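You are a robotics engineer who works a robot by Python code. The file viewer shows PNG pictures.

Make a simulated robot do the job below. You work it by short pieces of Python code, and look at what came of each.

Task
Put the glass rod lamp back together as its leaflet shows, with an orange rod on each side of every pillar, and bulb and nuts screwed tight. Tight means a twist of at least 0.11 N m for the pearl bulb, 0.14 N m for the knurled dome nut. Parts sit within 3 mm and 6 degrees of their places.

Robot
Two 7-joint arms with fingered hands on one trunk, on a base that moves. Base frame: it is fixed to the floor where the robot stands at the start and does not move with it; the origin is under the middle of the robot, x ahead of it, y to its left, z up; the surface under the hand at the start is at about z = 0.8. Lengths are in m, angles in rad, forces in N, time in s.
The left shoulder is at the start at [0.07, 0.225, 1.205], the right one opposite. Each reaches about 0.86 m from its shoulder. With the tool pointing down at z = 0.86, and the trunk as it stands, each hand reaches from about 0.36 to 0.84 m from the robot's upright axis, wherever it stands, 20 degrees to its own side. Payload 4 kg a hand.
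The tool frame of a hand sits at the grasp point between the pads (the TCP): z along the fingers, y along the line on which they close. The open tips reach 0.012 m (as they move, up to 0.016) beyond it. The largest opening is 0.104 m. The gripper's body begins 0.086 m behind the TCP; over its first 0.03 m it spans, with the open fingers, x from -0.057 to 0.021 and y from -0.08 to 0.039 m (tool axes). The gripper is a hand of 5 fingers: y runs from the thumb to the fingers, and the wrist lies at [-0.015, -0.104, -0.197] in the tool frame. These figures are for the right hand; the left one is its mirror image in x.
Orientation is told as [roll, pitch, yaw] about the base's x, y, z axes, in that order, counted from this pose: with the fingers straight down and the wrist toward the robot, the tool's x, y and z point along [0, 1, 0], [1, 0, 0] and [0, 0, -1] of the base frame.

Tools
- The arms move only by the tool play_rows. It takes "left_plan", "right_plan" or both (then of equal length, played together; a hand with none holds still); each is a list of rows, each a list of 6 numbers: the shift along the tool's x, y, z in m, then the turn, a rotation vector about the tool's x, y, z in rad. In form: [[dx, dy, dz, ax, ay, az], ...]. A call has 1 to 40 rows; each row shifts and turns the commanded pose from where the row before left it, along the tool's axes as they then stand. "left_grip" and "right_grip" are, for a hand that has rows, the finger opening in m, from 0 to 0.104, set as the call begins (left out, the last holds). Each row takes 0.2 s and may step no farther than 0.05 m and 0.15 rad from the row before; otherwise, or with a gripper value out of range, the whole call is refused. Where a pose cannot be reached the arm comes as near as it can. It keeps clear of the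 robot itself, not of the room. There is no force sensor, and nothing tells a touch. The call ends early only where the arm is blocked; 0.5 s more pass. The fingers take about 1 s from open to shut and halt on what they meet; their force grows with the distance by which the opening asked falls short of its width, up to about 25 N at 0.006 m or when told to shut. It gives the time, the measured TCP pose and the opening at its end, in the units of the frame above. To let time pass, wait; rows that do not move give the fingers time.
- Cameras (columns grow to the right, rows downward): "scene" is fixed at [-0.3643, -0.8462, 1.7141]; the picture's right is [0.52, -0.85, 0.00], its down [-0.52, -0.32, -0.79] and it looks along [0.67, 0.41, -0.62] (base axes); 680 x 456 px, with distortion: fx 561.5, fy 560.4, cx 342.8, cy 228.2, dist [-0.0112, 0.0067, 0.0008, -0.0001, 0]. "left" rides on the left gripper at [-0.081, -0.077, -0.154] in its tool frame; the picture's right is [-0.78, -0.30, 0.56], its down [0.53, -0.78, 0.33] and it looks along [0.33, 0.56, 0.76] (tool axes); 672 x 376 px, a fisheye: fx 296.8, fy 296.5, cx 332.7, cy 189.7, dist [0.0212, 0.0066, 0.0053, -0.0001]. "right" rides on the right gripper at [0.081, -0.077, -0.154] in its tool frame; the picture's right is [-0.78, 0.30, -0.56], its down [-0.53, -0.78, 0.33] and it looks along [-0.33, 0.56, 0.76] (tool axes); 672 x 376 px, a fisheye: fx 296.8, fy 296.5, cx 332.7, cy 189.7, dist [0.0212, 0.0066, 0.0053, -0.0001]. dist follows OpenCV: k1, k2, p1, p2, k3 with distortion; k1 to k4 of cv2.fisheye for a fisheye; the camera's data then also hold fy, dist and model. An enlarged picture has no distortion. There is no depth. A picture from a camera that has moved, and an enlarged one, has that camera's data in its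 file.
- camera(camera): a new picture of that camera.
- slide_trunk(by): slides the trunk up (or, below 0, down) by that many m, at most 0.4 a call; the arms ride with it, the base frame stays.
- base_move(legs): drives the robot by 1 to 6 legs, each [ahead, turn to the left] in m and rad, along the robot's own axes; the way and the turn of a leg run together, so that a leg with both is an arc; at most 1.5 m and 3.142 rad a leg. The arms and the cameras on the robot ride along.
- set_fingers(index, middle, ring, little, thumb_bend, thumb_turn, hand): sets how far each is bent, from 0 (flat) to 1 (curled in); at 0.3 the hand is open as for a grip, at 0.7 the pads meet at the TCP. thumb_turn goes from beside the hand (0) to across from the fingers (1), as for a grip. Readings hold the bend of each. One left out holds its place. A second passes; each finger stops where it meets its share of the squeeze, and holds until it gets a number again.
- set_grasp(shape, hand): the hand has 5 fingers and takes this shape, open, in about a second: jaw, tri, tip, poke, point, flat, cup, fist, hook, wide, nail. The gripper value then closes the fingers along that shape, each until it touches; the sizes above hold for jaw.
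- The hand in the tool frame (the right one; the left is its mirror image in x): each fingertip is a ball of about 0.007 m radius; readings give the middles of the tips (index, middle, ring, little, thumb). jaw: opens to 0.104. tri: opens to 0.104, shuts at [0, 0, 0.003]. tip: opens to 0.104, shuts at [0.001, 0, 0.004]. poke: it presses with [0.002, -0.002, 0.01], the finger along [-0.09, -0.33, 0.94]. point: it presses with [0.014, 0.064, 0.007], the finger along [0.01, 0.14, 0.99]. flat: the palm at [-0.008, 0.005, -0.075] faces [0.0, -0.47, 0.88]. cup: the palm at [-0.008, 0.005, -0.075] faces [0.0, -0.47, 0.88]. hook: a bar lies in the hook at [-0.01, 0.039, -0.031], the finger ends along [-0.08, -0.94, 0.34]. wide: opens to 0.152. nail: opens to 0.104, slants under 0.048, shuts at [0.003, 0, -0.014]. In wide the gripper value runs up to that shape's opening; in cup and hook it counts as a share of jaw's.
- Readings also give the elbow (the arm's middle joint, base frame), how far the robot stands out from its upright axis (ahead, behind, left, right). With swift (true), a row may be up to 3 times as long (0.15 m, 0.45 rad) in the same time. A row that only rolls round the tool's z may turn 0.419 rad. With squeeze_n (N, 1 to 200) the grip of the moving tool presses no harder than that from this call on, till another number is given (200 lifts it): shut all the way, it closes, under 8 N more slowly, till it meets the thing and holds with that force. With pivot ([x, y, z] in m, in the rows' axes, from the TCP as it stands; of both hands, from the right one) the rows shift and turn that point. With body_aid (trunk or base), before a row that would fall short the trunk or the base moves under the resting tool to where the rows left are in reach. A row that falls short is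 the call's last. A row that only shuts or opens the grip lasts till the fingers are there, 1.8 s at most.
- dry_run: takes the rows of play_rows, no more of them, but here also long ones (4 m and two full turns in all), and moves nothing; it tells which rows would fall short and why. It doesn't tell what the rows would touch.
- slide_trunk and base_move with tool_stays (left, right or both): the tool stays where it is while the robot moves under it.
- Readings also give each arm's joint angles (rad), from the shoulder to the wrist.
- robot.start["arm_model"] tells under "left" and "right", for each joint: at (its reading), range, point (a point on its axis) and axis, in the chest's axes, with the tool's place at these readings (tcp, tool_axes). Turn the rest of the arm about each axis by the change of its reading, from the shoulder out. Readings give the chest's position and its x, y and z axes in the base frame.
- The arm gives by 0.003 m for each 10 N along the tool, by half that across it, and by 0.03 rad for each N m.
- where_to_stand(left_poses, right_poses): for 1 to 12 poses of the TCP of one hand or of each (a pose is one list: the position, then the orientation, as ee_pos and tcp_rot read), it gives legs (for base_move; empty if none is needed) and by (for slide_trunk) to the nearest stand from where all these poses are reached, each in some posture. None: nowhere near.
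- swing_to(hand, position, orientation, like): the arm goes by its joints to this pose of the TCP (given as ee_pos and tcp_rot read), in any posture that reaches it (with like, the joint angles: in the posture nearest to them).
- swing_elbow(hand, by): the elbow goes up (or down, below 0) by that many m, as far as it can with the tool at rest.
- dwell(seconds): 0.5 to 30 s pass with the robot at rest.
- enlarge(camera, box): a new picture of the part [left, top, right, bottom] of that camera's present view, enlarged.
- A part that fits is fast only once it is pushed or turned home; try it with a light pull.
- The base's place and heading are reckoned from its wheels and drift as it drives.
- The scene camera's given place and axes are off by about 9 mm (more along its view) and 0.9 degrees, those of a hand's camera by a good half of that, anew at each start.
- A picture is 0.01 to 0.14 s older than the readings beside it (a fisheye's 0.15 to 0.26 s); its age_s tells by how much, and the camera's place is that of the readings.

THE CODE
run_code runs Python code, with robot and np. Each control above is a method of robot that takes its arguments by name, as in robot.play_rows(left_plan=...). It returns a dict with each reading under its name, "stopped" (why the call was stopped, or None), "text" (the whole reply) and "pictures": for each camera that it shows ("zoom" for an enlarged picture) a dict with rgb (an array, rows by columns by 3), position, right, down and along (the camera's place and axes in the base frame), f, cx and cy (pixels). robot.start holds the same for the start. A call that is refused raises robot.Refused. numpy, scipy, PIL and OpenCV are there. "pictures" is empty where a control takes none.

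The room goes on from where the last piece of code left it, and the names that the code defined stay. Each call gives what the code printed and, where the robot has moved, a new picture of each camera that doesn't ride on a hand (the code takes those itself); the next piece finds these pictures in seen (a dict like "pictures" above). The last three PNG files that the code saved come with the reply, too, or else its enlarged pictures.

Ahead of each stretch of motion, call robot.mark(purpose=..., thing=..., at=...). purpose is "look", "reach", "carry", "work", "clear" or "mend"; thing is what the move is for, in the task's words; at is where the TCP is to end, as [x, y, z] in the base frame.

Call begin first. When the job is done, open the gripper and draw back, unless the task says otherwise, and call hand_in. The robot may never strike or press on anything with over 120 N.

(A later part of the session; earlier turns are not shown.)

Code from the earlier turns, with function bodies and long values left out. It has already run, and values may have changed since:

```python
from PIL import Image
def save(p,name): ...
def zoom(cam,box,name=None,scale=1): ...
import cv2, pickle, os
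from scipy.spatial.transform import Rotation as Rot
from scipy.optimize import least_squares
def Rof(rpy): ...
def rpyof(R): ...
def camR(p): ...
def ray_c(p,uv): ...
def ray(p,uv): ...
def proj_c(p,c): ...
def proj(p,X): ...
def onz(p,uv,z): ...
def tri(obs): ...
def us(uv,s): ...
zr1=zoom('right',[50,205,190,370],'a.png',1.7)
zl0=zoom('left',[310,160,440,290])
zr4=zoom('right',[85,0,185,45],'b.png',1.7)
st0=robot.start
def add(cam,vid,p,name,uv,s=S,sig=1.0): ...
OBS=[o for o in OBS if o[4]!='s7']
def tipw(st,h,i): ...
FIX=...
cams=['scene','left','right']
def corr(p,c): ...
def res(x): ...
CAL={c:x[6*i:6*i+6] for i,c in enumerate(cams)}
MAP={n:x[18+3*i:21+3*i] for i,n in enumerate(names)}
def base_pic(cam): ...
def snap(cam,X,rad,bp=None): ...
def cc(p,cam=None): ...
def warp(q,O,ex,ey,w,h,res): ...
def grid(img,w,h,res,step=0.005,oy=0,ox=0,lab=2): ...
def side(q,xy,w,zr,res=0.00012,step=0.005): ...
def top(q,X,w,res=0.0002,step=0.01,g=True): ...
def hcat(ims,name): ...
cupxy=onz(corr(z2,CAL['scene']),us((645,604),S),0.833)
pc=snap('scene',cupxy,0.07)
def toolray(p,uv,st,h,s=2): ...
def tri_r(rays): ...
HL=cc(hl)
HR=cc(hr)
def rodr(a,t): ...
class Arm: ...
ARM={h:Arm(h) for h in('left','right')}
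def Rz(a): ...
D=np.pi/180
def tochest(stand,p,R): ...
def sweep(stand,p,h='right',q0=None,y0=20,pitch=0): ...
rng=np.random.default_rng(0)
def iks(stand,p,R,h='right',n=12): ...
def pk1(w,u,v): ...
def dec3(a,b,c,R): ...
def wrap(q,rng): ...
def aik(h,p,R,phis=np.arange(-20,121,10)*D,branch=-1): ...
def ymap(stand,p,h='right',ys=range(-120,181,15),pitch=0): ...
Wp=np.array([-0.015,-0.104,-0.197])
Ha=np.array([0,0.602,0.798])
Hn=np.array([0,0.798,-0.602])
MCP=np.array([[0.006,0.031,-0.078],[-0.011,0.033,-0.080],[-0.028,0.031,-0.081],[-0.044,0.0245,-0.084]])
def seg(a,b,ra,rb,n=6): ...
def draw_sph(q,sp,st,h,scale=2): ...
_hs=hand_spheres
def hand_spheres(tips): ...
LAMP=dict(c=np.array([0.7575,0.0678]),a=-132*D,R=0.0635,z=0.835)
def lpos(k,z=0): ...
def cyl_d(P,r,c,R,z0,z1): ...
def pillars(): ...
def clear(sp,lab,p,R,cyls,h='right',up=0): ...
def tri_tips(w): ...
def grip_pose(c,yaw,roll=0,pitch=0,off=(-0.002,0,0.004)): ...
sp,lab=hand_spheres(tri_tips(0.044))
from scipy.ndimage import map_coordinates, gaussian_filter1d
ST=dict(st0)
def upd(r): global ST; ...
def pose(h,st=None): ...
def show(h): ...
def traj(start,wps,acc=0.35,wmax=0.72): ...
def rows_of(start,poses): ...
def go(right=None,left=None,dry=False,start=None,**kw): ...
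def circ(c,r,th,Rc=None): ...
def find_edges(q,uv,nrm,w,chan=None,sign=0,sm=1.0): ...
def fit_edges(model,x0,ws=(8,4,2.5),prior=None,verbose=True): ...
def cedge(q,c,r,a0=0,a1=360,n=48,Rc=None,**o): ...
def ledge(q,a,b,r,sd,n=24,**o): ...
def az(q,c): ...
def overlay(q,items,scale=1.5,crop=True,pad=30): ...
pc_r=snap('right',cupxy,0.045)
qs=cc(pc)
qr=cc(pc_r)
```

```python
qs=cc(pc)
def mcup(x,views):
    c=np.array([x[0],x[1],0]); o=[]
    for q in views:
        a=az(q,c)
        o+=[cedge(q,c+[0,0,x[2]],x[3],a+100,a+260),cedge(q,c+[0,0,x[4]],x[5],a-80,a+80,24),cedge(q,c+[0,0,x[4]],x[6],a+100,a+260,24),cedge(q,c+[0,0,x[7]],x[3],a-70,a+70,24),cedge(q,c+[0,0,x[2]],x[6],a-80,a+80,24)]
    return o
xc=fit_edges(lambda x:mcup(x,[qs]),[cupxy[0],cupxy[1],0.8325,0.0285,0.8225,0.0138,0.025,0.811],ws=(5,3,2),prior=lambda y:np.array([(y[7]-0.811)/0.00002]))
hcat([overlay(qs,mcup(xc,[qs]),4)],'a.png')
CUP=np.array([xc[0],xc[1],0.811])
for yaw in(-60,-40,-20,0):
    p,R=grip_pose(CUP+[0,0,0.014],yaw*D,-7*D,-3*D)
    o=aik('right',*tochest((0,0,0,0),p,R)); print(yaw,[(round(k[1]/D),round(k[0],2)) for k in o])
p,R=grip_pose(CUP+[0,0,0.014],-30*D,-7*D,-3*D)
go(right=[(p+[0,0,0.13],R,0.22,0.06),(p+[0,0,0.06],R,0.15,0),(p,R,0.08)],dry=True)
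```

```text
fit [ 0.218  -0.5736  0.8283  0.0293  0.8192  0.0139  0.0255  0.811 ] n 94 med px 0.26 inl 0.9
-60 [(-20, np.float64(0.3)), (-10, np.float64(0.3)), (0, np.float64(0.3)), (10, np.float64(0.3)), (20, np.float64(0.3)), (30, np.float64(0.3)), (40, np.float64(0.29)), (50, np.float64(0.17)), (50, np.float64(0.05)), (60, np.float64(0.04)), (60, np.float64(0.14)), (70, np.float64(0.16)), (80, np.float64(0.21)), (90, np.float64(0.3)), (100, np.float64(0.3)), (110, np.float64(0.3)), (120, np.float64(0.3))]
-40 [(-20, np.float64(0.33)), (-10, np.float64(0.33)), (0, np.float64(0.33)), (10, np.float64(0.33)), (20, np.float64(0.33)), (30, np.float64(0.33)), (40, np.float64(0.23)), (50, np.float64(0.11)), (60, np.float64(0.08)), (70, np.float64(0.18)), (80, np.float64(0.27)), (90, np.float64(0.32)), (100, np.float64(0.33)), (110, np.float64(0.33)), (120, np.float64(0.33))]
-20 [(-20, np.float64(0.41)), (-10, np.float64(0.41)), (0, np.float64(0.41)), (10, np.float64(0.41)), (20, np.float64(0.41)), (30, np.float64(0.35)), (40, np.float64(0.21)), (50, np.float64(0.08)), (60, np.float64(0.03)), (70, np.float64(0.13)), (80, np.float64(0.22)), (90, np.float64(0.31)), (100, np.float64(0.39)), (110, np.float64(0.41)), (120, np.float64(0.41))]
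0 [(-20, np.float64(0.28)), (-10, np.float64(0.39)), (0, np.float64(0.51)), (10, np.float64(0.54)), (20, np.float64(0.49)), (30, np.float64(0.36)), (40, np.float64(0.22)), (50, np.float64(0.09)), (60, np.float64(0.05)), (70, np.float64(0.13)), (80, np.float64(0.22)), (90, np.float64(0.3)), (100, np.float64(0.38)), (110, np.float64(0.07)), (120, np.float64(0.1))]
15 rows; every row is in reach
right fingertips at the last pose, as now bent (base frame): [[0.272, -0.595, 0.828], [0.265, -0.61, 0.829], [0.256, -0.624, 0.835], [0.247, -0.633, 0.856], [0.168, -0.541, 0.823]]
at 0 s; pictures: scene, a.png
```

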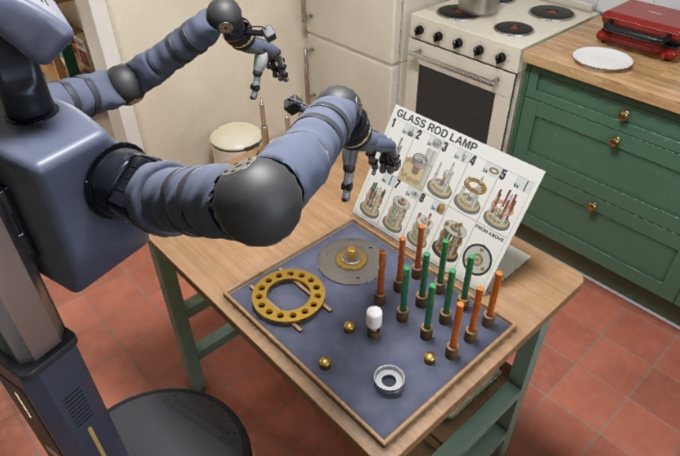

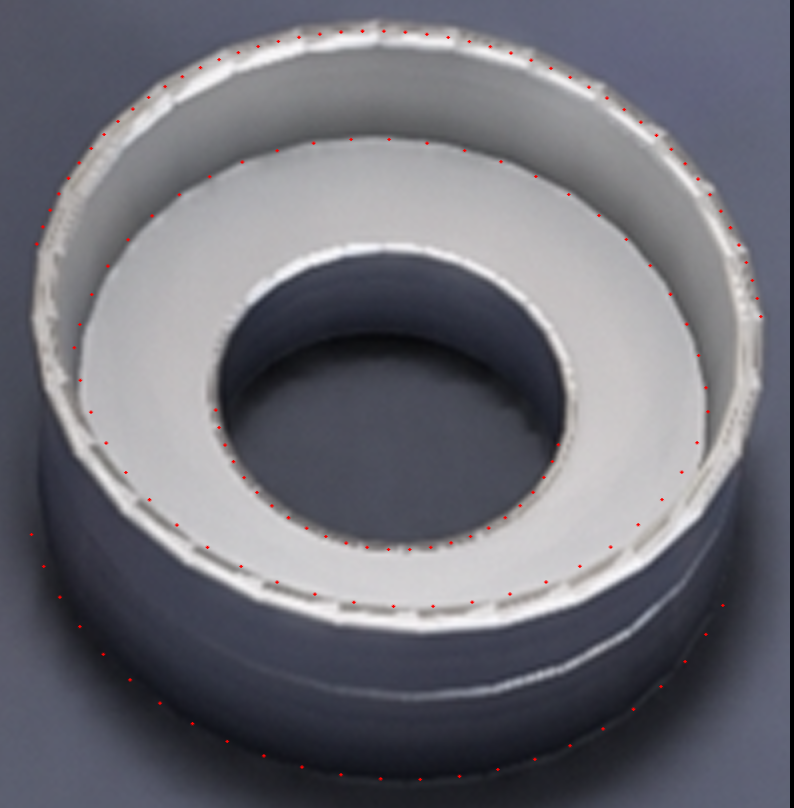

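```python
CUP=np.array([0.2165,-0.5745,0.811])
p,R=grip_pose(CUP+[0,0,0.014],-30*D,-7*D,-3*D)
robot.mark(purpose='reach',thing='reflector cup',at=[float(a) for a in p])
r=upd(robot.set_grasp(shape='tri',hand='right')); print(ST['right_fingertips'],ST['right_bend'])
r=go(right=[(p+[0,0,0.15],R,0.22,0.06),(p+[0,0,0.055],R,0.15,0)],right_grip=0.074)
print(ST['right_fingertips'],ST['right_bend']); print(r['text'])
b1=base_pic('right'); save(b1,'a.png')
c1=snap('right',CUP+[0,0,0.015],0.05,b1); save(c1,'b.png')
```

```text
[[0.008, 0.0582, 0.0028], [-0.0092, 0.0586, 0.0046], [-0.0247, -0.0073, -0.0499], [-0.0352, -0.0093, -0.0552], [-0.0006, -0.0595, 0.0018]] [0.31, 0.3, 0.92, 0.92, 0.3, 0.97]
right: 12 rows, err mm [-0.8  0.7 -0.4] mrad [4.4 1.3 1.8]
right [ 0.2168 -0.5716  0.8833] rpy [ -6.82  -2.81 -29.91] w 0.0732 q [1.307, 2.304, -1.988, 2.244, 0.461, -0.555, 1.107] t 3.8
[[0.0082, 0.0442, 0.0037], [-0.008, 0.0446, 0.0043], [-0.0251, -0.0072, -0.0544], [-0.0364, -0.0079, -0.0623], [0.0003, -0.0456, 0.0026]] [0.41, 0.41, 0.95, 0.96, 0.42, 0.99]
clock: 3.8
left_ee_pos: [0.6108, -0.016, 1.1212]
left_tcp_rot: [0.001, -0.001, 0.0]
left_gripper_width: 0.1038
left_shape: jaw
left_bend: [0.3, 0.3, 0.3, 0.3, 0.3, 0.97]
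left_fingertips: [[-0.0058, 0.0579, 0.0023], [0.0117, 0.059, 0.0042], [0.028, 0.0604, 0.0001], [0.0426, 0.0573, -0.0189], [-0.0004, -0.059, 0.0017]]
left_joint angles: [1.367, 0.079, -0.911, 1.457, 0.618, -1.845, 0.934]
left_elbow: [0.3961, 0.234, 1.1507]
right_ee_pos: [0.2168, -0.5716, 0.8833]
right_tcp_rot: [-0.119, -0.049, -0.522]
right_gripper_width: 0.0732
right_shape: tri
right_bend: [0.41, 0.41, 0.95, 0.96, 0.42, 0.99]
right_fingertips: [[0.0082, 0.0442, 0.0037], [-0.008, 0.0446, 0.0043], [-0.0251, -0.0072, -0.0544], [-0.0364, -0.0079, -0.0623], [0.0003, -0.0456, 0.0026]]
right_joint angles: [1.307, 2.304, -1.988, 2.244, 0.461, -0.555, 1.107]
right_elbow: [-0.1333, -0.4819, 1.2515]
right joints allow a turn about the tool's z of: [2.094, -5.411]
trunk travel left (down, up): [-0.7, 0.24]
robot x, y, heading: [-0.0016, -0.0024, -0.001]
stands out: [0.687, 0.27, 0.308, 0.625]
chest position: [0.0003, -0.0003, 1.2052]
chest axes: [[1.0, 0.0, -0.0001], [0.0, 1.0, 0.0003], [0.0001, -0.0003, 1.0]]
at 4 s; pictures: scene, a.png, b.png
```

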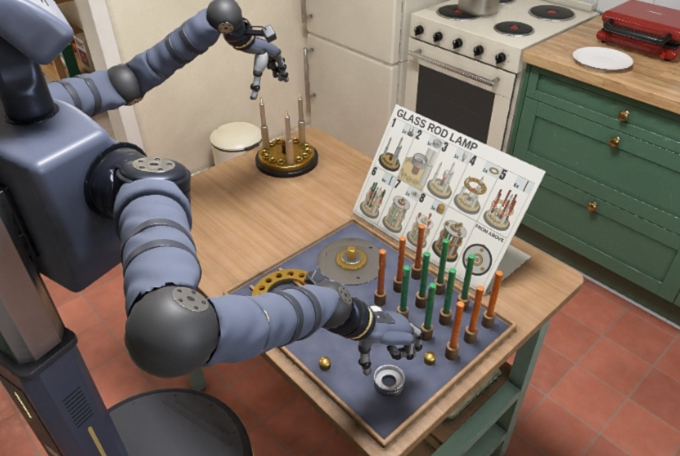

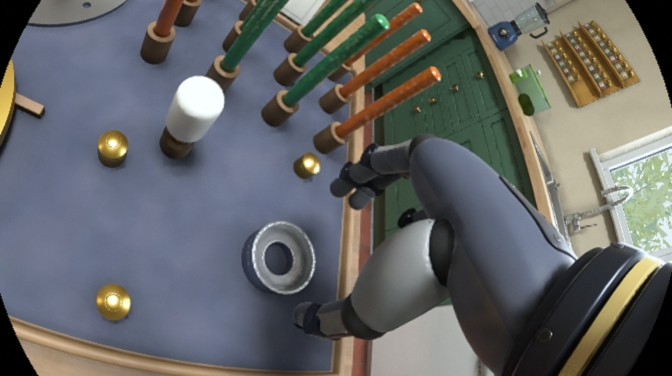

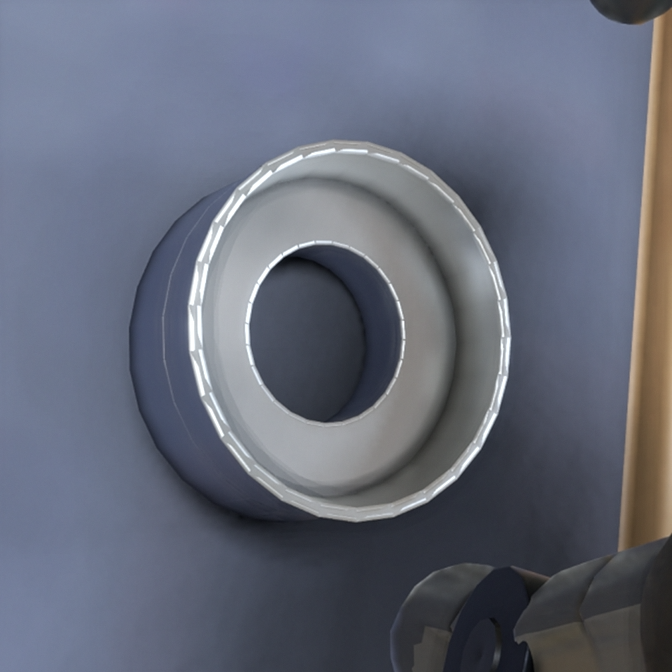

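```python
def fitpt(q,X,r,arc=(0,360),ws=(10,5,3),freer=True,**o):
    X=np.array(X,float); a=az(q,X)
    mod=lambda x:[cedge(q,[x[0],x[1],X[2]],x[2],a+arc[0],a+arc[1],40,**o)]
    x=fit_edges(mod,[X[0],X[1],r],ws,prior=lambda y:np.array([(y[2]-r)/(0.0003 if freer else 0.00001)]),verbose=False)
    return np.array([x[0],x[1],X[2]]),x[2]
def tile(q,X,r,w=0.012,n=150,txt=''):
    res=2*w/n; im=np.ascontiguousarray(top(q,X,w,res,g=False)[:n,:n])
    for t in np.linspace(0,2*np.pi,24,endpoint=False): cv2.circle(im,(int(round((w+r*np.cos(t))/res)),int(round((w-r*np.sin(t))/res))),1,(255,0,0),-1)
    cv2.putText(im,txt,(2,12),0,0.42,(255,255,255),1); return im
def mosaic(ts,name,cols=7):
    h,w=ts[0].shape[:2]; ts=list(ts)+[np.zeros_like(ts[0])]*(-len(ts)%cols)
    Image.fromarray(np.concatenate([np.concatenate(ts[i:i+cols],1) for i in range(0,len(ts),cols)],0)).save(name)
# rod grid from the known ones
eu=(MAP['rodC']-MAP['rodA'])/2; ev=(MAP['rodJ']-MAP['rodA'])/3
RN='ABCDEFGHIJKL'
for j in range(4):
    for i in range(3):
        n='rod'+RN[3*j+i]
        if n not in MAP: MAP[n]=MAP['rodA']+i*eu+j*ev
bs=base_pic('scene'); ST1=dict(ST)
V1=[];ts=[]
def inview(bp,cam,X,m=12):
    q=corr(bp,CAL[cam]); uv=proj(q,X)[0]; H,W=bp['rgb'].shape[:2]
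    return m<uv[0]<W-m and m<uv[1]<H-m and (X-q['position'])@camR(q)[:,2]>0.02
for cam,bp in(('scene',bs),('right',b1)):
    for n in ['rod'+c for c in RN]+['nut1','nut2','nut3','bulb','lidh3']:
        if not inview(bp,cam,MAP[n]): continue
        p=snap(cam,MAP[n],0.045 if cam=='scene' else 0.03,bp); q=cc(p)
        r0,arc={'rod':(0.007,(95,265)),'nut':(0.0045,(0,360)),'bul':(0.0045,(0,360)),'lid':(0.0037,(90,270))}[n[:3]]
        V1.append((cam,n,p)); ts.append(tile(q,MAP[n],r0,txt=cam[0]+' '+n))
mosaic(ts,'a.png')
sl=snap('scene',np.r_[LAMP['c'],0.905],0.115,bs); Image.fromarray(sl['rgb'][:,110:570]).resize((1012,1001),Image.LANCZOS).save('b.png')
```

```text
at 4 s; pictures: a.png, b.png
```

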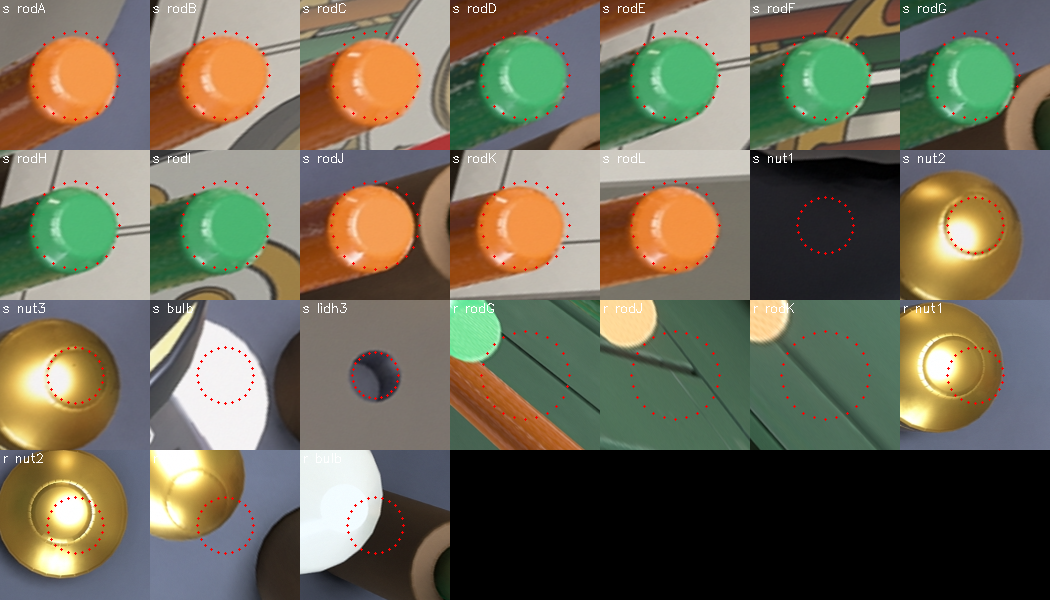

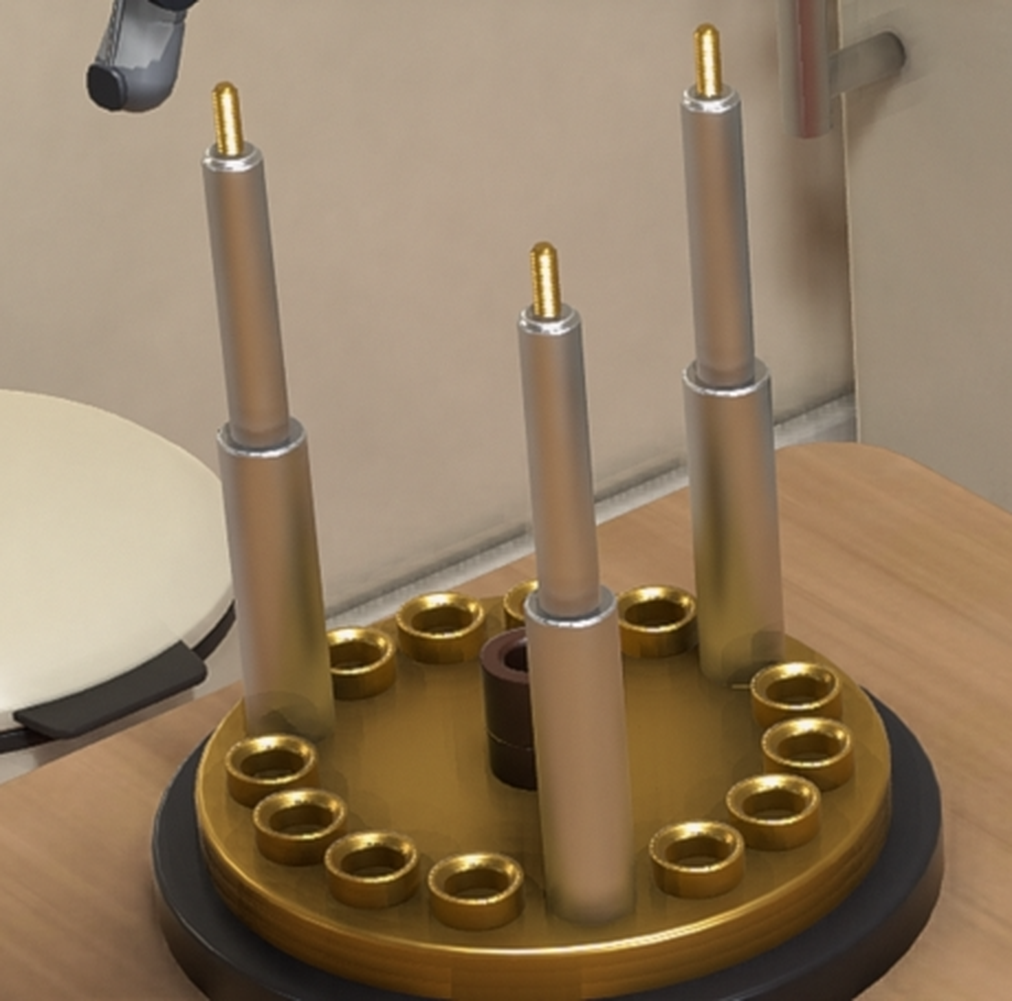

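```python
def strip(p): return {k:v for k,v in p.items() if k!='rgb'}
def addw(cam,vid,p,name,X,sig=1.0):
    """observation given as the world point X under the present calibration"""
    OBS.append((cam,vid,strip(p),tuple(proj(cc(p,cam),X)[0]),name,sig))
tp={('scene','rodA'):(77,75),('scene','rodB'):(78,76),('scene','rodC'):(78,77),('scene','rodD'):(76,76),('scene','rodE'):(77,77),('scene','rodF'):(77,78),('scene','rodG'):(74,76),('scene','rodH'):(76,77),('scene','rodI'):(77,78),('scene','rodJ'):(75,77),('scene','rodK'):(76,77),('scene','rodL'):(77,78),('scene','nut2'):(75,75),('scene','nut3'):(75,78),
('right','rodG'):(24,33),('right','rodJ'):(27,18),('right','nut1'):(54,66),('right','nut2'):(61,61),('right','nut3'):(46,52),('right','bulb'):(44,62)}
for cam,n,p in V1:
    if (cam,n) in tp:
        u,v=tp[(cam,n)]; addw(cam,1 if cam=='right' else 0,p,n,MAP[n]+np.array([u-75,75-v,0])*0.00016,1.5 if cam=='right' else 0.7)
for n,uv in dict(s11=(271,757),s12=(301,813),s13=(372,855),s14=(476,876),s1=(697,844),s2=(773,796),s3=(808,739),s4=(795,683),s6=(657,607),s8=(441,613),P0sh=(571,606),P2sh=(262,437),P1sh=(727,377),P0top=(549,316),P2top=(232,155),P1top=(710,97)).items():
    u,v=us(uv,2.2); OBS.append(('scene',0,strip(sl),(u+110,v),n,1.0))
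add('left',0,zl0,'s7',(205,428),sig=1.5); add('left',0,zl0,'P1sh',(184,152),sig=2.5); add('right',0,zr4,'s6',(713,225),sig=1.5); add('right',0,zr4,'s9',(353,104),sig=2)
VTCP={('left',0):np.array(st0['left_ee_pos']),('right',0):np.array(st0['right_ee_pos']),('right',1):np.array(ST1['right_ee_pos'])}
STR=dict(lx=.7575,ly=.0678,la=-132*D,R=.0635,zs=.8412,zsh=.9129,ztop=.9845,rx=.2953,ry=-.2823,ra=33*D,rz=.8272,dx=.473,dy=-.3343,da=105*D,dz=.8146,zrod=.959,znut=.831)
def spoint(n,s):
    pol=lambda x,y,a,z:np.array([x+s['R']*np.cos(a),y+s['R']*np.sin(a),z])
    if n[0]=='s' and n[1:].isdigit(): return pol(s['lx'],s['ly'],s['la']+int(n[1:])*24*D,s['zs'])
    if n[0]=='P' and n[1].isdigit(): return pol(s['lx'],s['ly'],s['la']+int(n[1])*120*D,s['z'+n[2:]])
    if n[:4]=='ring': return pol(s['rx'],s['ry'],s['ra']-int(n[4:])*24*D,s['rz'])
    if n[:4]=='lidh': return pol(s['dx'],s['dy'],s['da']-(int(n[4:])-1)*120*D,s['dz'])
VSTAND={}   # views taken after the base has driven
ODO=np.zeros(3); VP={}
def BA(sp=0.0004,sr=0.0015,verbose=True):
    global CAL,MAP,STR,VP,ODO
    names=sorted({o[4] for o in OBS if spoint(o[4],STR) is None}); sk=list(STR); views=sorted({(o[0],o[1]) for o in OBS if o[0]!='scene'})
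    for n in names:
        if n not in MAP: MAP[n]=tri([(corr(o[2],CAL[o[0]]),o[3]) for o in OBS if o[4]==n])[0]
    x0=np.r_[np.concatenate([CAL[c] for c in cams]),ODO,[STR[k] for k in sk],np.concatenate([VP.get(v,np.zeros(6)) for v in views]),np.concatenate([MAP[n] for n in names])]
    i1=21; i2=i1+len(sk); i3=i2+6*len(views)
    Rc=np.array([camR(o[2]) for o in OBS]); Pc=np.array([o[2]['position'] for o in OBS]); ci=np.array([cams.index(o[0]) for o in OBS])
    vi=np.array([views.index((o[0],o[1])) if o[0]!='scene' else len(views) for o in OBS]); T=np.array([VTCP.get((o[0],o[1]),np.zeros(3)) for o in OBS])
    moved=np.array([o[0]=='scene' or o[1]<100 for o in OBS]); alln=sorted({o[4] for o in OBS}); ni=np.array([alln.index(o[4]) for o in OBS])
    rays=np.array([ray_c(o[2],o[3]) for o in OBS]); e1=np.cross(rays,[0,1.,0]); e1/=np.linalg.norm(e1,axis=1)[:,None]; e2=np.cross(rays,e1)
    wgt=np.array([o[2]['f']/(r[2] if o[2].get('model')!='fisheye' else 1)/o[5] for o,r in zip(OBS,rays)])
    def odo(X,o): return (X-[.5,-.2,0])@Rz(o[2]).T+[.5+o[0],-.2+o[1],0]
    def f(x):
        C=x[:18].reshape(3,6); s=dict(zip(sk,x[i1:i2])); V=np.r_[x[i2:i3].reshape(-1,6),np.zeros((1,6))]; Xf=dict(zip(names,x[i3:].reshape(-1,3)))
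        X=np.array([Xf[n] if n in Xf else spoint(n,s) for n in alln])[ni]
        X=np.where(moved[:,None],odo(X,x[18:21]),X)
        X=np.einsum('nji,nj->ni',Rot.from_rotvec(V[:,3:]).as_matrix()[vi],X-T-V[vi,:3])+T
        c=np.einsum('nji,nj->ni',Rc,X-Pc)-C[ci,:3]; c=np.einsum('nji,nj->ni',Rot.from_rotvec(C[:,3:]).as_matrix()[ci],c); c/=np.linalg.norm(c,axis=1)[:,None]
        r=[np.stack([np.sum(c*e1,1)*wgt,np.sum(c*e2,1)*wgt],1).ravel()]
        r+=[(proj(corr(p,C[0]),P)[0]-uv)/sig for p,uv,P,sig in FIX]
        r+=[(C/np.array([[.006]*3+[.012]*3,[.0035]*3+[.006]*3,[.0035]*3+[.006]*3])).ravel(),(V[:-1]/np.array([sp]*3+[sr]*3)).ravel(),x[18:21]/(0.02 if not moved.all() else 1e-6)]
        r+=[np.array([(Xf[n][2]-s['z'+n[:3]])/0.0001 for n in names if n[:3] in('rod','nut')])]
        return np.concatenate(r)
    s=least_squares(f,x0,x_scale=1e-3,loss='soft_l1',f_scale=2.0,max_nfev=40); x=s.x
    CAL={c:x[6*i:6*i+6] for i,c in enumerate(cams)}; ODO=x[18:21]; STR=dict(zip(sk,x[i1:i2])); VP=dict(zip(views,x[i2:i3].reshape(-1,6))); MAP.update(dict(zip(names,x[i3:].reshape(-1,3))))
    for n in alln:
        if n not in names: MAP[n]=spoint(n,STR)
    if verbose:
        sd=np.sqrt(np.diag(np.linalg.pinv(s.jac.T@s.jac))); print('cost',round(s.cost,1),'dof',len(s.fun)-len(x))
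        for i,c in enumerate(cams): print(c,np.round(CAL[c]*1000,1),'+-',np.round(sd[6*i:6*i+6]*1000,1))
        print('odo',ODO); print({k:(round(float(STR[k]/(D if k[1:]=='a' else 1)),4),round(float(e*1000),1)) for k,e in zip(sk,sd[i1:i2])})
        for v in views[-14:]: print(v,np.round(VP[v]*1000,1))
        rr=s.fun[:2*len(OBS)].reshape(-1,2); print('outl',[(o[0],o[1],o[4],np.round(e,1).tolist()) for o,e in zip(OBS,rr) if np.abs(e).max()>2.5])
BA()
```

```text
cost 31.3 dof 210
scene [ -5.    4.5  -2.  -20.1 -10.   -0.5] +- [2.8 2.  2.5 1.4 2.4 1.9]
left [-0.6  0.7  6.6 13.5 -5.8  7.3] +- [1.9 1.5 2.  2.9 3.  2.8]
right [ 0.3 -0.6  1.1  3.5 -4.7  3.1] +- [1.5 1.4 1.4 2.2 2.1 2.6]
odo [-0.  0.  0.]
{'lx': (0.7659, 2.0), 'ly': (0.0726, 2.3), 'la': (-133.0746, 3.3), 'R': (0.0643, 0.2), 'zs': (0.8371, 2.3), 'zsh': (0.9084, 2.2), 'ztop': (0.9806, 2.0), 'rx': (0.298, 1.3), 'ry': (-0.2787, 1.1), 'ra': (32.7093, 3.2), 'rz': (0.8216, 2.0), 'dx': (0.4771, 1.6), 'dy': (-0.3318, 1.4), 'da': (104.643, 4.0), 'dz': (0.8089, 2.1), 'zrod': (0.9549, 1.7), 'znut': (0.8256, 1.9)}
('left', 0) [ 0.   0.  -0.   0.3 -0.5 -0.5]
('right', 0) [-0.1  0.  -0.1 -0.1  0.9 -0.6]
('right', 1) [ 0.1 -0.1  0.1 -0.  -1.   0.8]
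outl []
at 4 s; pictures: none, as the robot has not moved
```

```python
def mcup(x,views,Rc=None):
    c=np.array(x[:3]); o=[]; Rc=np.eye(3) if Rc is None else Rc; e=Rc[:,2]
    for q in views:
        d=Rc.T@(q['position']-c); a=np.arctan2(d[1],d[0])/D
        o+=[cedge(q,c+e*x[3],x[4],a+100,a+260,Rc=Rc),cedge(q,c+e*x[5],x[6],a-85,a+85,24,Rc=Rc),cedge(q,c,x[4],a-70,a+70,24,Rc=Rc),cedge(q,c,x[6],a+130,a+230,16,Rc=Rc)]
    return o
qs=cc(pc); qr=cc(c1)
X,e=tri([(qs,proj(corr(pc,np.array([-0.0006,0.0046,0.0015,-0.0194,-0.0133,-0.0021])),[0.218,-0.5736,0.8192])[0]),(qr,(325,333))]); print(X,e)
xc=fit_edges(lambda x:mcup(x,[qs,qr]),[X[0],X[1],X[2]-0.011,0.021,0.0288,0.011,0.0139],ws=(8,4,2))
hcat([overlay(qs,mcup(xc,[qs,qr]),3),overlay(qr,mcup(xc,[qs,qr]),1.5)],'a.png')
ts=[]
for i in(0,1,4):
    T=tipw(ST,'right',i); p=snap('right',T,0.02,b1); q=cc(p); d=T-q['position']; d/=np.linalg.norm(d); e1=np.cross(d,[0,0,1]); e1/=np.linalg.norm(e1); Rc=np.array([e1,np.cross(d,e1),d]).T
    ts.append(overlay(q,[circ(T,0.007,np.linspace(0,6.28,40),Rc),T[None]],0.8,pad=90))
hcat(ts,'b.png')
```

```text
[ 0.2175 -0.5726  0.8157] [0.0001893113003668441, 0.00018931130036687425]
fit [ 0.2173 -0.5724  0.8058  0.0218  0.0283  0.0098  0.0135] n 109 med px 0.28 inl 0.93
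at 4 s; pictures: a.png, b.png
```

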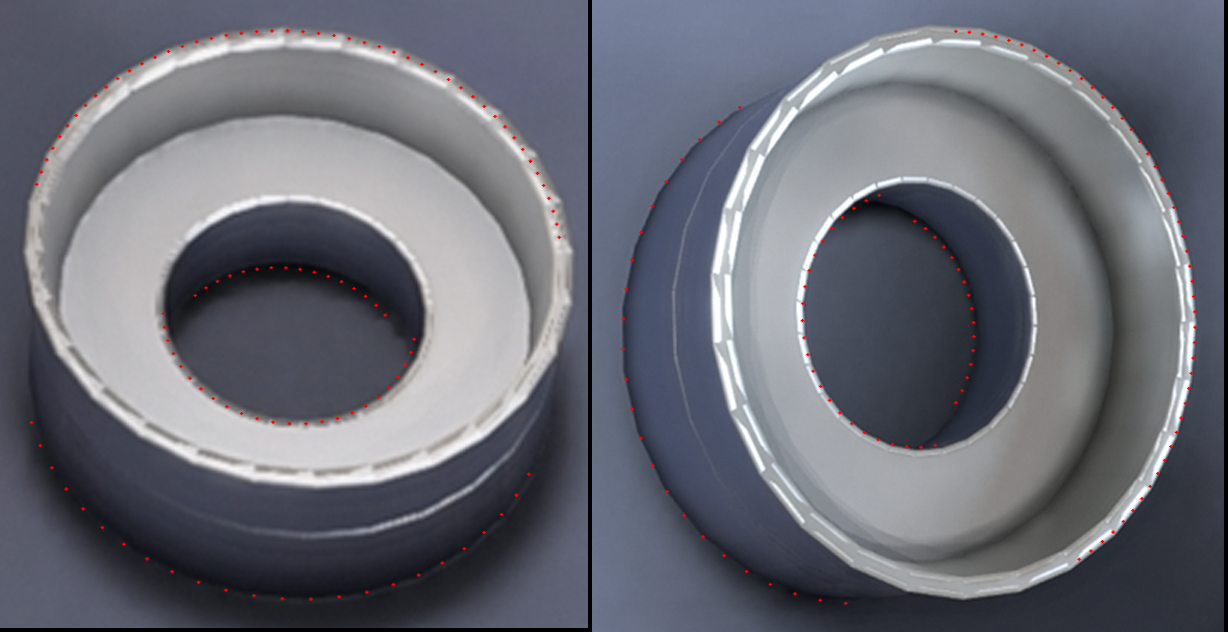

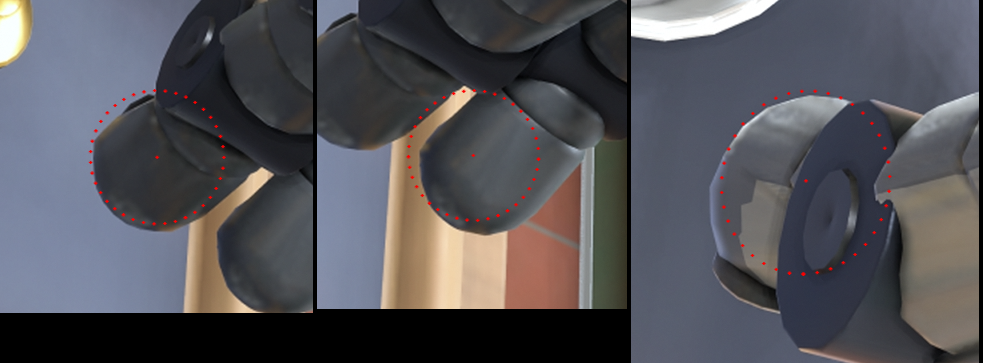

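```python
CUP=np.array(xc[:3]); CUPD=xc[3:].copy()
Z6=[0.]*6
def grip(h,w,n=1,**kw):
    r=upd(robot.play_rows(**{h+'_plan':[Z6]*n,h+'_grip':w},**kw)); print('grip',ST[h+'_gripper_width'],ST[h+'_fingertips']); return r
p,R=grip_pose(CUP+[0,0,0.0145],-30*D,-7*D,-3*D,off=(0,0,0.004))
robot.mark(purpose='reach',thing='reflector cup',at=[float(a) for a in p])
go(right=[(p,R,0.09)])
grip('right',0.0,squeeze_n=12); show('right')
b2=base_pic('right'); c2=snap('right',CUP+[0,0,0.015],0.05,b2); s2=snap('scene',CUP+[0,0,0.04],0.09)
hcat([c2['rgb'],s2['rgb']],'a.png')
```

```text
right: 5 rows, err mm [1.5 0.9 0.2] mrad [-4.4 -4.   2.5]
right [ 0.2189 -0.571   0.8245] rpy [ -7.1   -3.32 -29.85] w 0.0732 q [1.499, 2.257, -2.225, 2.154, 0.281, -0.56, 1.168] t 5.0
grip 0.0505 [[0.0096, 0.0323, 0.003], [-0.0085, 0.0319, 0.0033], [-0.0239, -0.0066, -0.0572], [-0.0356, -0.0077, -0.0624], [0.0, -0.0332, 0.0034]]
right [ 0.2189 -0.571   0.8248] rpy [ -7.05  -3.27 -29.97] w 0.0505 q [1.497, 2.258, -2.224, 2.155, 0.283, -0.56, 1.168] t 6.5
at 7 s; pictures: scene, a.png
```

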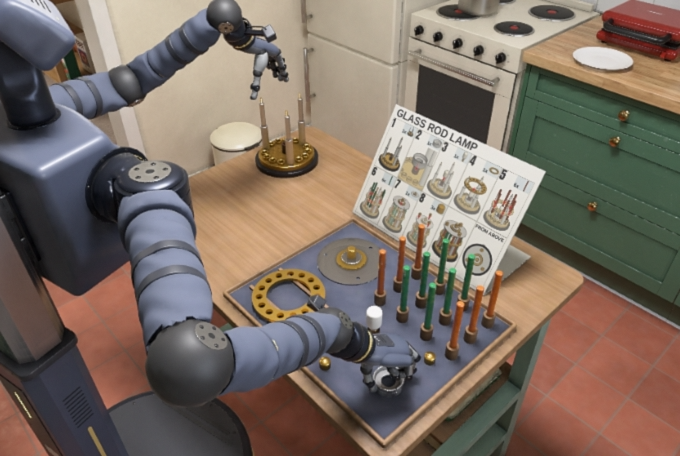

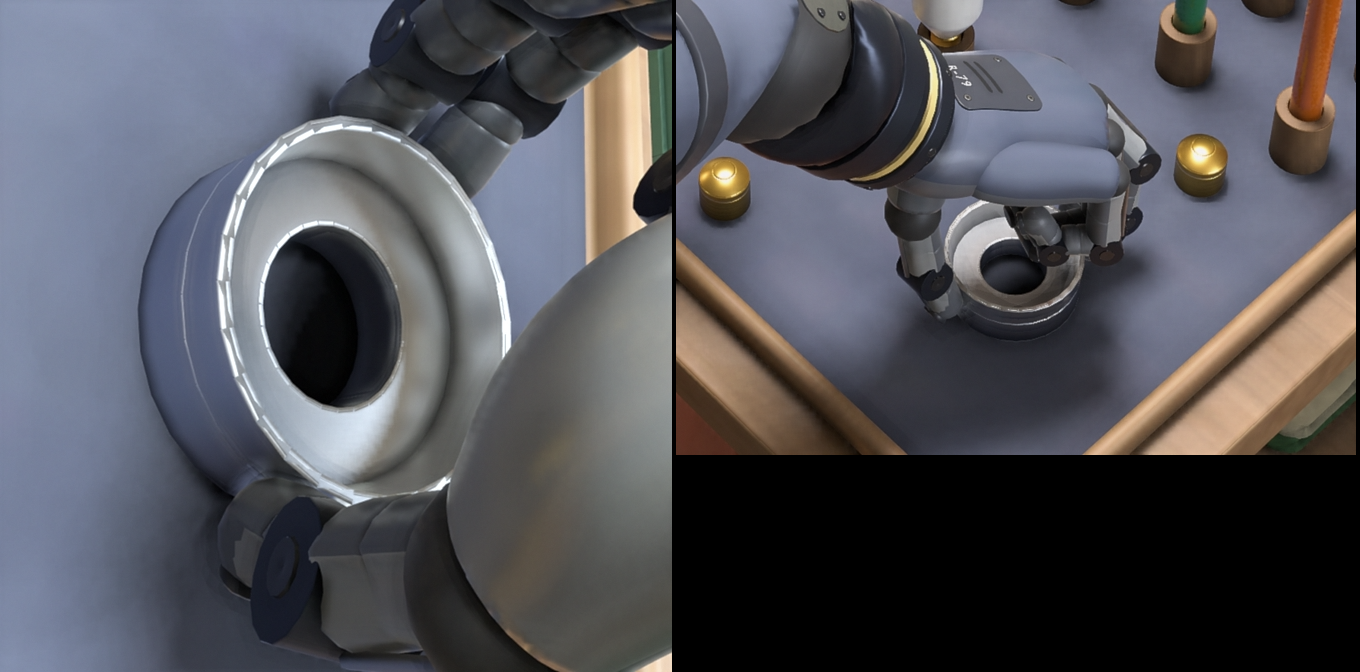

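```python
def tiltR(a,b): return Rot.from_rotvec([a,b,0]).as_matrix()
def mcup2(x,views):
    c=np.array(x[:3]); Rc=tiltR(x[3],x[4]); e=Rc[:,2]; o=[]
    for q in views:
        d=Rc.T@(q['position']-c); a=np.arctan2(d[1],d[0])/D
        o+=[cedge(q,c+e*0.0218,0.0283,a+95,a+265,Rc=Rc),cedge(q,c+e*0.0098,0.0135,a-85,a+85,24,Rc=Rc),cedge(q,c,0.0283,a-70,a+70,24,Rc=Rc),cedge(q,c,0.0135,a+130,a+230,16,Rc=Rc),cedge(q,c+e*0.0098,0.0135,a+120,a+240,16,Rc=Rc)]
    return o
vs=[cc(c2),cc(s2)]
xh=fit_edges(lambda x:mcup2(x,vs),np.r_[CUP,0,0],ws=(14,8,4,2))
hcat([overlay(v,mcup2(xh,vs),s) for v,s in zip(vs,(1.5,4))],'a.png')
p,R=pose('right'); print('in tool',R.T@(xh[:3]-p),R.T@tiltR(*xh[3:])[:,2],'tilt deg',xh[3:]/D)
```

```text
fit [ 0.2175 -0.5725  0.8067  0.0187 -0.0066] n 90 med px 0.34 inl 0.81
in tool [ 0.0002 -0.0015  0.0181] [-0.1418  0.0606 -0.988 ] tilt deg [ 1.0726 -0.379 ]
at 7 s; pictures: a.png
```

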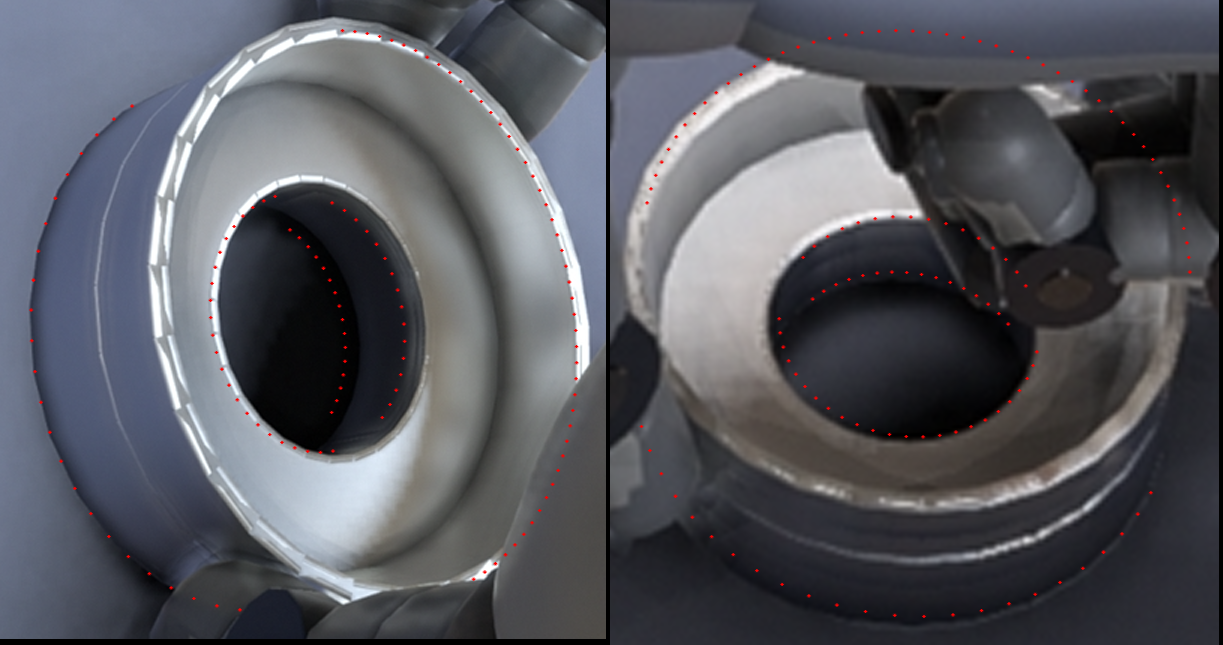

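```python
def edge_score(model,x,w=1.5):
    s=[]
    for q,P,Pn,o in model(x):
        uv=proj(q,P); t=np.gradient(uv,axis=0); n=np.stack([t[:,1],-t[:,0]],1); n/=np.linalg.norm(n,axis=1)[:,None]+1e-12
        n*=np.sign(np.sum(n*(proj(q,Pn)-uv),1))[:,None]
        m,ok,b=find_edges(q,uv,n,w,**o); s.append(ok*np.minimum(b,10)/10*np.exp(-np.sum((m-uv)**2,1)/2))
    return np.concatenate(s).mean()
def mfit(model,x0,sig,n=12,ws=(12,6,3,2),prior=None):
    best=[]
    for k in range(n):
        x=fit_edges(model,np.array(x0)+(rng.normal(size=len(x0))*sig if k else 0),ws,prior,verbose=False); best.append((edge_score(model,x),x))
    best.sort(key=lambda b:-b[0]); print('scores',np.round([b[0] for b in best[:5]],2),best[0][1]); return best[0][1]
xh=mfit(lambda x:mcup2(x,vs),xh,np.array([.001,.001,.001,.03,.03]),20)
hcat([overlay(v,mcup2(xh,vs),s) for v,s in zip(vs,(1.2,3.2))],'a.png')
p,R=pose('right'); print('in tool',R.T@(xh[:3]-p),R.T@tiltR(*xh[3:])[:,2],'tilt deg',xh[3:]/D)
```

```text
scores [0.27 0.26 0.26 0.24 0.24] [ 0.2174 -0.5725  0.8067  0.0164  0.0057]
in tool [ 0.0001 -0.0016  0.0181] [-0.1336  0.0701 -0.9886] tilt deg [0.9387 0.3262]
at 7 s; pictures: a.png
```

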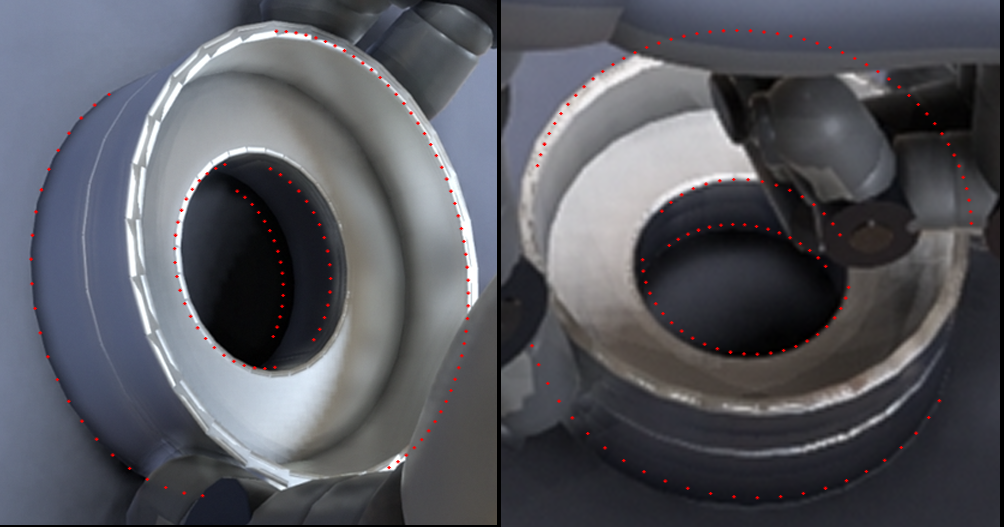

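```python
def mcup2(x,views):
    c=np.array(x[:3]); Rc=tiltR(x[3],x[4]); e=Rc[:,2]; o=[]
    for q in views:
        d=Rc.T@(q['position']-c); a=np.arctan2(d[1],d[0])/D
        o+=[cedge(q,c+e*0.0218,0.0283,a+90,a+270,Rc=Rc),cedge(q,c+e*0.0098,0.0135,a-75,a+75,24,Rc=Rc),cedge(q,c,0.0283,a-70,a+70,24,Rc=Rc),cedge(q,c,0.0135,a+130,a+230,16,Rc=Rc)]
    return o
ims=[]
for v,s in((cc(c1),1.1),(cc(c2),1.1),(cc(s2),3)):
    x=mfit(lambda x:mcup2(x,[v]),np.r_[CUP,0,0],np.array([.0015,.0015,.0015,.05,.05]),30,prior=lambda y:(y[:3]-CUP)/0.003); print(x[3:]/D); ims.append(overlay(v,mcup2(x,[v]),s))
hcat(ims,'a.png')
```

```text
scores [0.47 0.46 0.46 0.46 0.45] [ 0.2173 -0.5719  0.8065  0.0121  0.0015]
[0.6914 0.0846]
scores [0.39 0.39 0.38 0.37 0.35] [ 0.2173 -0.5721  0.8072  0.0263  0.0019]
[1.5046 0.1062]
scores [0.45 0.44 0.43 0.42 0.4 ] [ 0.209  -0.5773  0.8191 -0.0833 -0.0367]
[-4.771  -2.1042]
at 7 s; pictures: a.png
```

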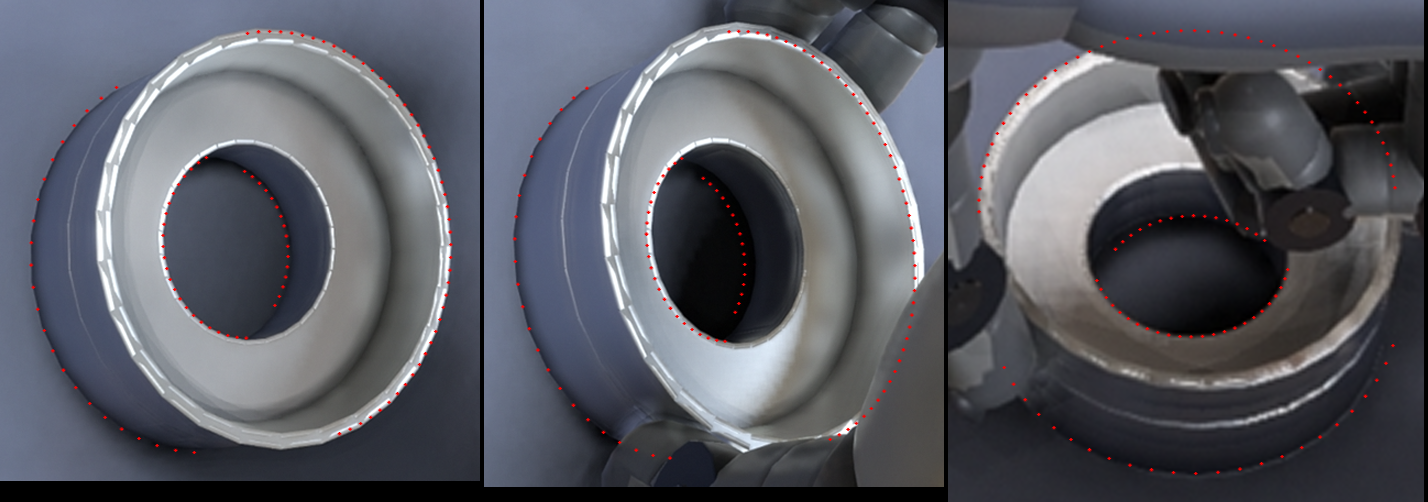

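```python
LAMP.update(c=np.array([STR['lx'],STR['ly']]),a=STR['la'],R=STR['R'],z=0.8305)
bl=base_pic('left')
def cam_in_tool(bp,h,st=None):
    p,R=pose(h,st); return R.T@(bp['position']-p),R.T@camR(bp)
CT={'left':cam_in_tool(bl,'left'),'right':cam_in_tool(b2,'right')}; print(CT)
def vcam(h,p,R):
    q=strip(bl); q['position']=p+R@CT[h][0]; q['right'],q['down'],q['along']=(R@CT[h][1]).T; return q
STAND=(0.115,0.012,12*D,0.15)
camp=np.r_[LAMP['c']+0.30*np.array([np.cos(135*D),np.sin(135*D)]),1.06]
for yaw,pitch,roll in((-15,0,0),(-25,-15,0),(-25,-25,0),(-15,-20,0),(-15,-20,-15),(-10,-25,-15)):
    R=Rz(yaw*D)@Rof([roll*D,pitch*D,0]); p=camp-R@CT['left'][0]; q=vcam('left',p,R)
    pts=[np.r_[LAMP['c'],0.83],lpos(8,0.83),lpos(14,0.83),lpos(8,1.0),lpos(14,1.0),lpos(8,1.09),lpos(14,1.09)]
    o=aik('left',*tochest(STAND,p,R))
    print(yaw,pitch,roll,p,np.round(proj(q,pts)).astype(int).tolist(),round(max(k[0] for k in o),2))
```

```text
{'left': (array([-0.0813, -0.0777, -0.1529]), array([[-0.7761,  0.5344,  0.3347],
       [-0.2969, -0.778 ,  0.5537],
       [ 0.5563,  0.3303,  0.7625]])), 'right': (array([ 0.0789, -0.0751, -0.1546]), array([[-0.7746, -0.536 , -0.3358],
       [ 0.2968, -0.7769,  0.5554],
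       [-0.5585,  0.3305,  0.7608]]))}
-15 0 0 [0.6499 0.3432 0.9071] [[481, 7], [431, 28], [537, 10], [356, -103], [501, -158], [290, -192], [451, -286]] 1.06
-25 -15 0 [0.6921 0.31   0.9325] [[485, 86], [441, 112], [538, 80], [361, -8], [482, -71], [297, -83], [423, -171]] 1.12
-25 -25 0 [0.7106 0.3013 0.9543] [[515, 130], [470, 157], [568, 124], [394, 35], [512, -27], [334, -41], [453, -123]] 1.12
-15 -20 0 [0.6959 0.3308 0.943 ] [[541, 95], [493, 116], [596, 95], [423, -15], [553, -70], [363, -97], [497, -180]] 1.04
-15 -20 -15 [0.6902 0.2885 0.9281] [[488, 145], [439, 159], [540, 152], [395, 23], [527, -4], [357, -65], [499, -112]] 1.15
-10 -25 -15 [0.7002 0.2985 0.94  ] [[521, 165], [470, 177], [573, 175], [431, 39], [563, 13], [394, -51], [535, -97]] 1.13
at 7 s; pictures: none, as the robot has not moved
```

```python
r=robot.camera(camera='right'); print(r.keys()); print(r['text']); b3=r['pictures']['right']
for bp,st in((zr1,st0),(b1,ST1),(b2,ST),(b3,ST)):
    t,Rm=cam_in_tool(bp,'right',st); print(bp['position'],t,Rot.from_matrix(cam_in_tool(zr1,'right',st0)[1].T@Rm).as_rotvec())
def fkw(h,st):
    t,R,_,_=ARM[h].fk(np.array(st[h+'_joint angles'])); C=np.array(st['chest axes']).T; return C@t+st['chest position'],C@R
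for st in(st0,ST1,ST):
    t,R=fkw('right',st); p,Q=pose('right',st); print((t-p)*1000,Rot.from_matrix(R@Q.T).as_rotvec()*1000)
```

```text
dict_keys(['stopped', 'text', 'taken', 'pictures'])
taken
[ 0.3146 -0.3268  1.266 ] [ 0.0809 -0.0765 -0.1534] [0. 0. 0.]
[ 0.1931 -0.4447  1.0228] [ 0.0805 -0.0769 -0.1541] [-0.0025 -0.0008 -0.001 ]
[ 0.1954 -0.4452  0.964 ] [ 0.0789 -0.0751 -0.1546] [-0.0025 -0.     -0.0029]
[ 0.1954 -0.4452  0.964 ] [ 0.0789 -0.0751 -0.1546] [-0.0025 -0.     -0.0029]
[ 0.1157  0.8012 -0.3801] [-1.2188 -0.44   -1.4363]
[0.8236 0.4256 0.2438] [-1.2948 -1.2658 -2.1286]
[-0.2741 -1.9695 -0.2597] [-0.1617  1.6519 -0.9588]
at 7 s; pictures: none, as the robot has not moved
```

```python
CTN={'left':(np.array([-0.081,-0.077,-0.154]),CT['left'][1]),'right':(np.array([0.081,-0.077,-0.154]),CT['right'][1])}; CT=CTN
def look_pose(h,camp,target,px,roll):
    d=np.array(target)-camp; d/=np.linalg.norm(d); c=ray_c(bl,px)
    up=np.array([np.sin(roll),-np.cos(roll),0]); 
    def fr(a,b): b=b-a*(a@b); b/=np.linalg.norm(b); return np.array([a,b,np.cross(a,b)]).T
    Rc=fr(d,np.array([0,0,1.]))@fr(c,up).T; R=Rc@CT[h][1].T; return camp-R@CT[h][0],R
spo,labo=hand_spheres(st0['right_fingertips'])
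for dist,zc in((0.32,1.06),(0.34,1.08)):
  camp=np.r_[LAMP['c']+dist*np.array([np.cos(135*D),np.sin(135*D)]),zc]
  for px,roll in(((500,170),0),((520,160),-25),((520,160),-50),((500,150),-70)):
    p,R=look_pose('left',camp,np.r_[LAMP['c'],0.95],px,roll*D); q=vcam('left',p,R)
    pts=[np.r_[LAMP['c'],0.83],lpos(8,0.83),lpos(14,0.83),lpos(11,0.8),lpos(8,1.0),lpos(14,1.0),lpos(8,1.09),lpos(14,1.09)]
    o=aik('left',*tochest(STAND,p,R)); P=spo[:,:3]*[-1,1,1]@R.T+p
    print(px,roll,p,np.round(rpyof(R)/D),np.round(proj(q,pts)).astype(int).tolist(),round(max(k[0] for k in o),2),'rmin',round((np.hypot(*(P[:,:2]-LAMP['c']).T)-spo[:,3]).min(),3))
```

```text
(500, 170) 0 [0.7042 0.275  0.9676] [-34. -37.  -2.] [[497, 262], [447, 266], [545, 276], [488, 315], [438, 130], [559, 127], [424, 43], [550, 28]] 0.84 rmin 0.188
(520, 160) -25 [0.7215 0.2863 1.0053] [ -9. -48. -21.] [[550, 249], [503, 271], [601, 245], [558, 305], [448, 145], [559, 96], [406, 68], [514, 7]] 0.81 rmin 0.187
(520, 160) -50 [0.7276 0.2716 1.0482] [ 22. -50. -53.] [[580, 232], [544, 271], [627, 205], [610, 280], [448, 173], [532, 86], [384, 115], [460, 21]] 0.82 rmin 0.158
(500, 150) -70 [0.7226 0.2477 1.0716] [ 46. -40. -77.] [[581, 193], [562, 244], [614, 150], [627, 225], [438, 187], [485, 77], [359, 155], [399, 42]] 0.87 rmin 0.125
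(500, 170) 0 [0.6878 0.2914 0.9831] [-32. -35.  -3.] [[498, 255], [451, 259], [543, 268], [489, 305], [442, 134], [554, 131], [430, 53], [548, 40]] 0.94 rmin 0.205
(520, 160) -25 [0.7059 0.3018 1.0206] [ -8. -46. -22.] [[548, 242], [504, 263], [595, 238], [556, 294], [454, 147], [557, 102], [414, 74], [517, 19]] 0.94 rmin 0.202
(520, 160) -50 [0.7131 0.2861 1.063 ] [ 22. -49. -52.] [[576, 226], [542, 263], [619, 201], [604, 270], [454, 172], [532, 92], [394, 118], [467, 31]] 0.86 rmin 0.174
(500, 150) -70 [0.7086 0.2616 1.0859] [ 44. -38. -76.] [[575, 189], [557, 237], [606, 149], [618, 219], [443, 185], [488, 83], [369, 155], [408, 49]] 0.96 rmin 0.142
at 7 s; pictures: none, as the robot has not moved
```

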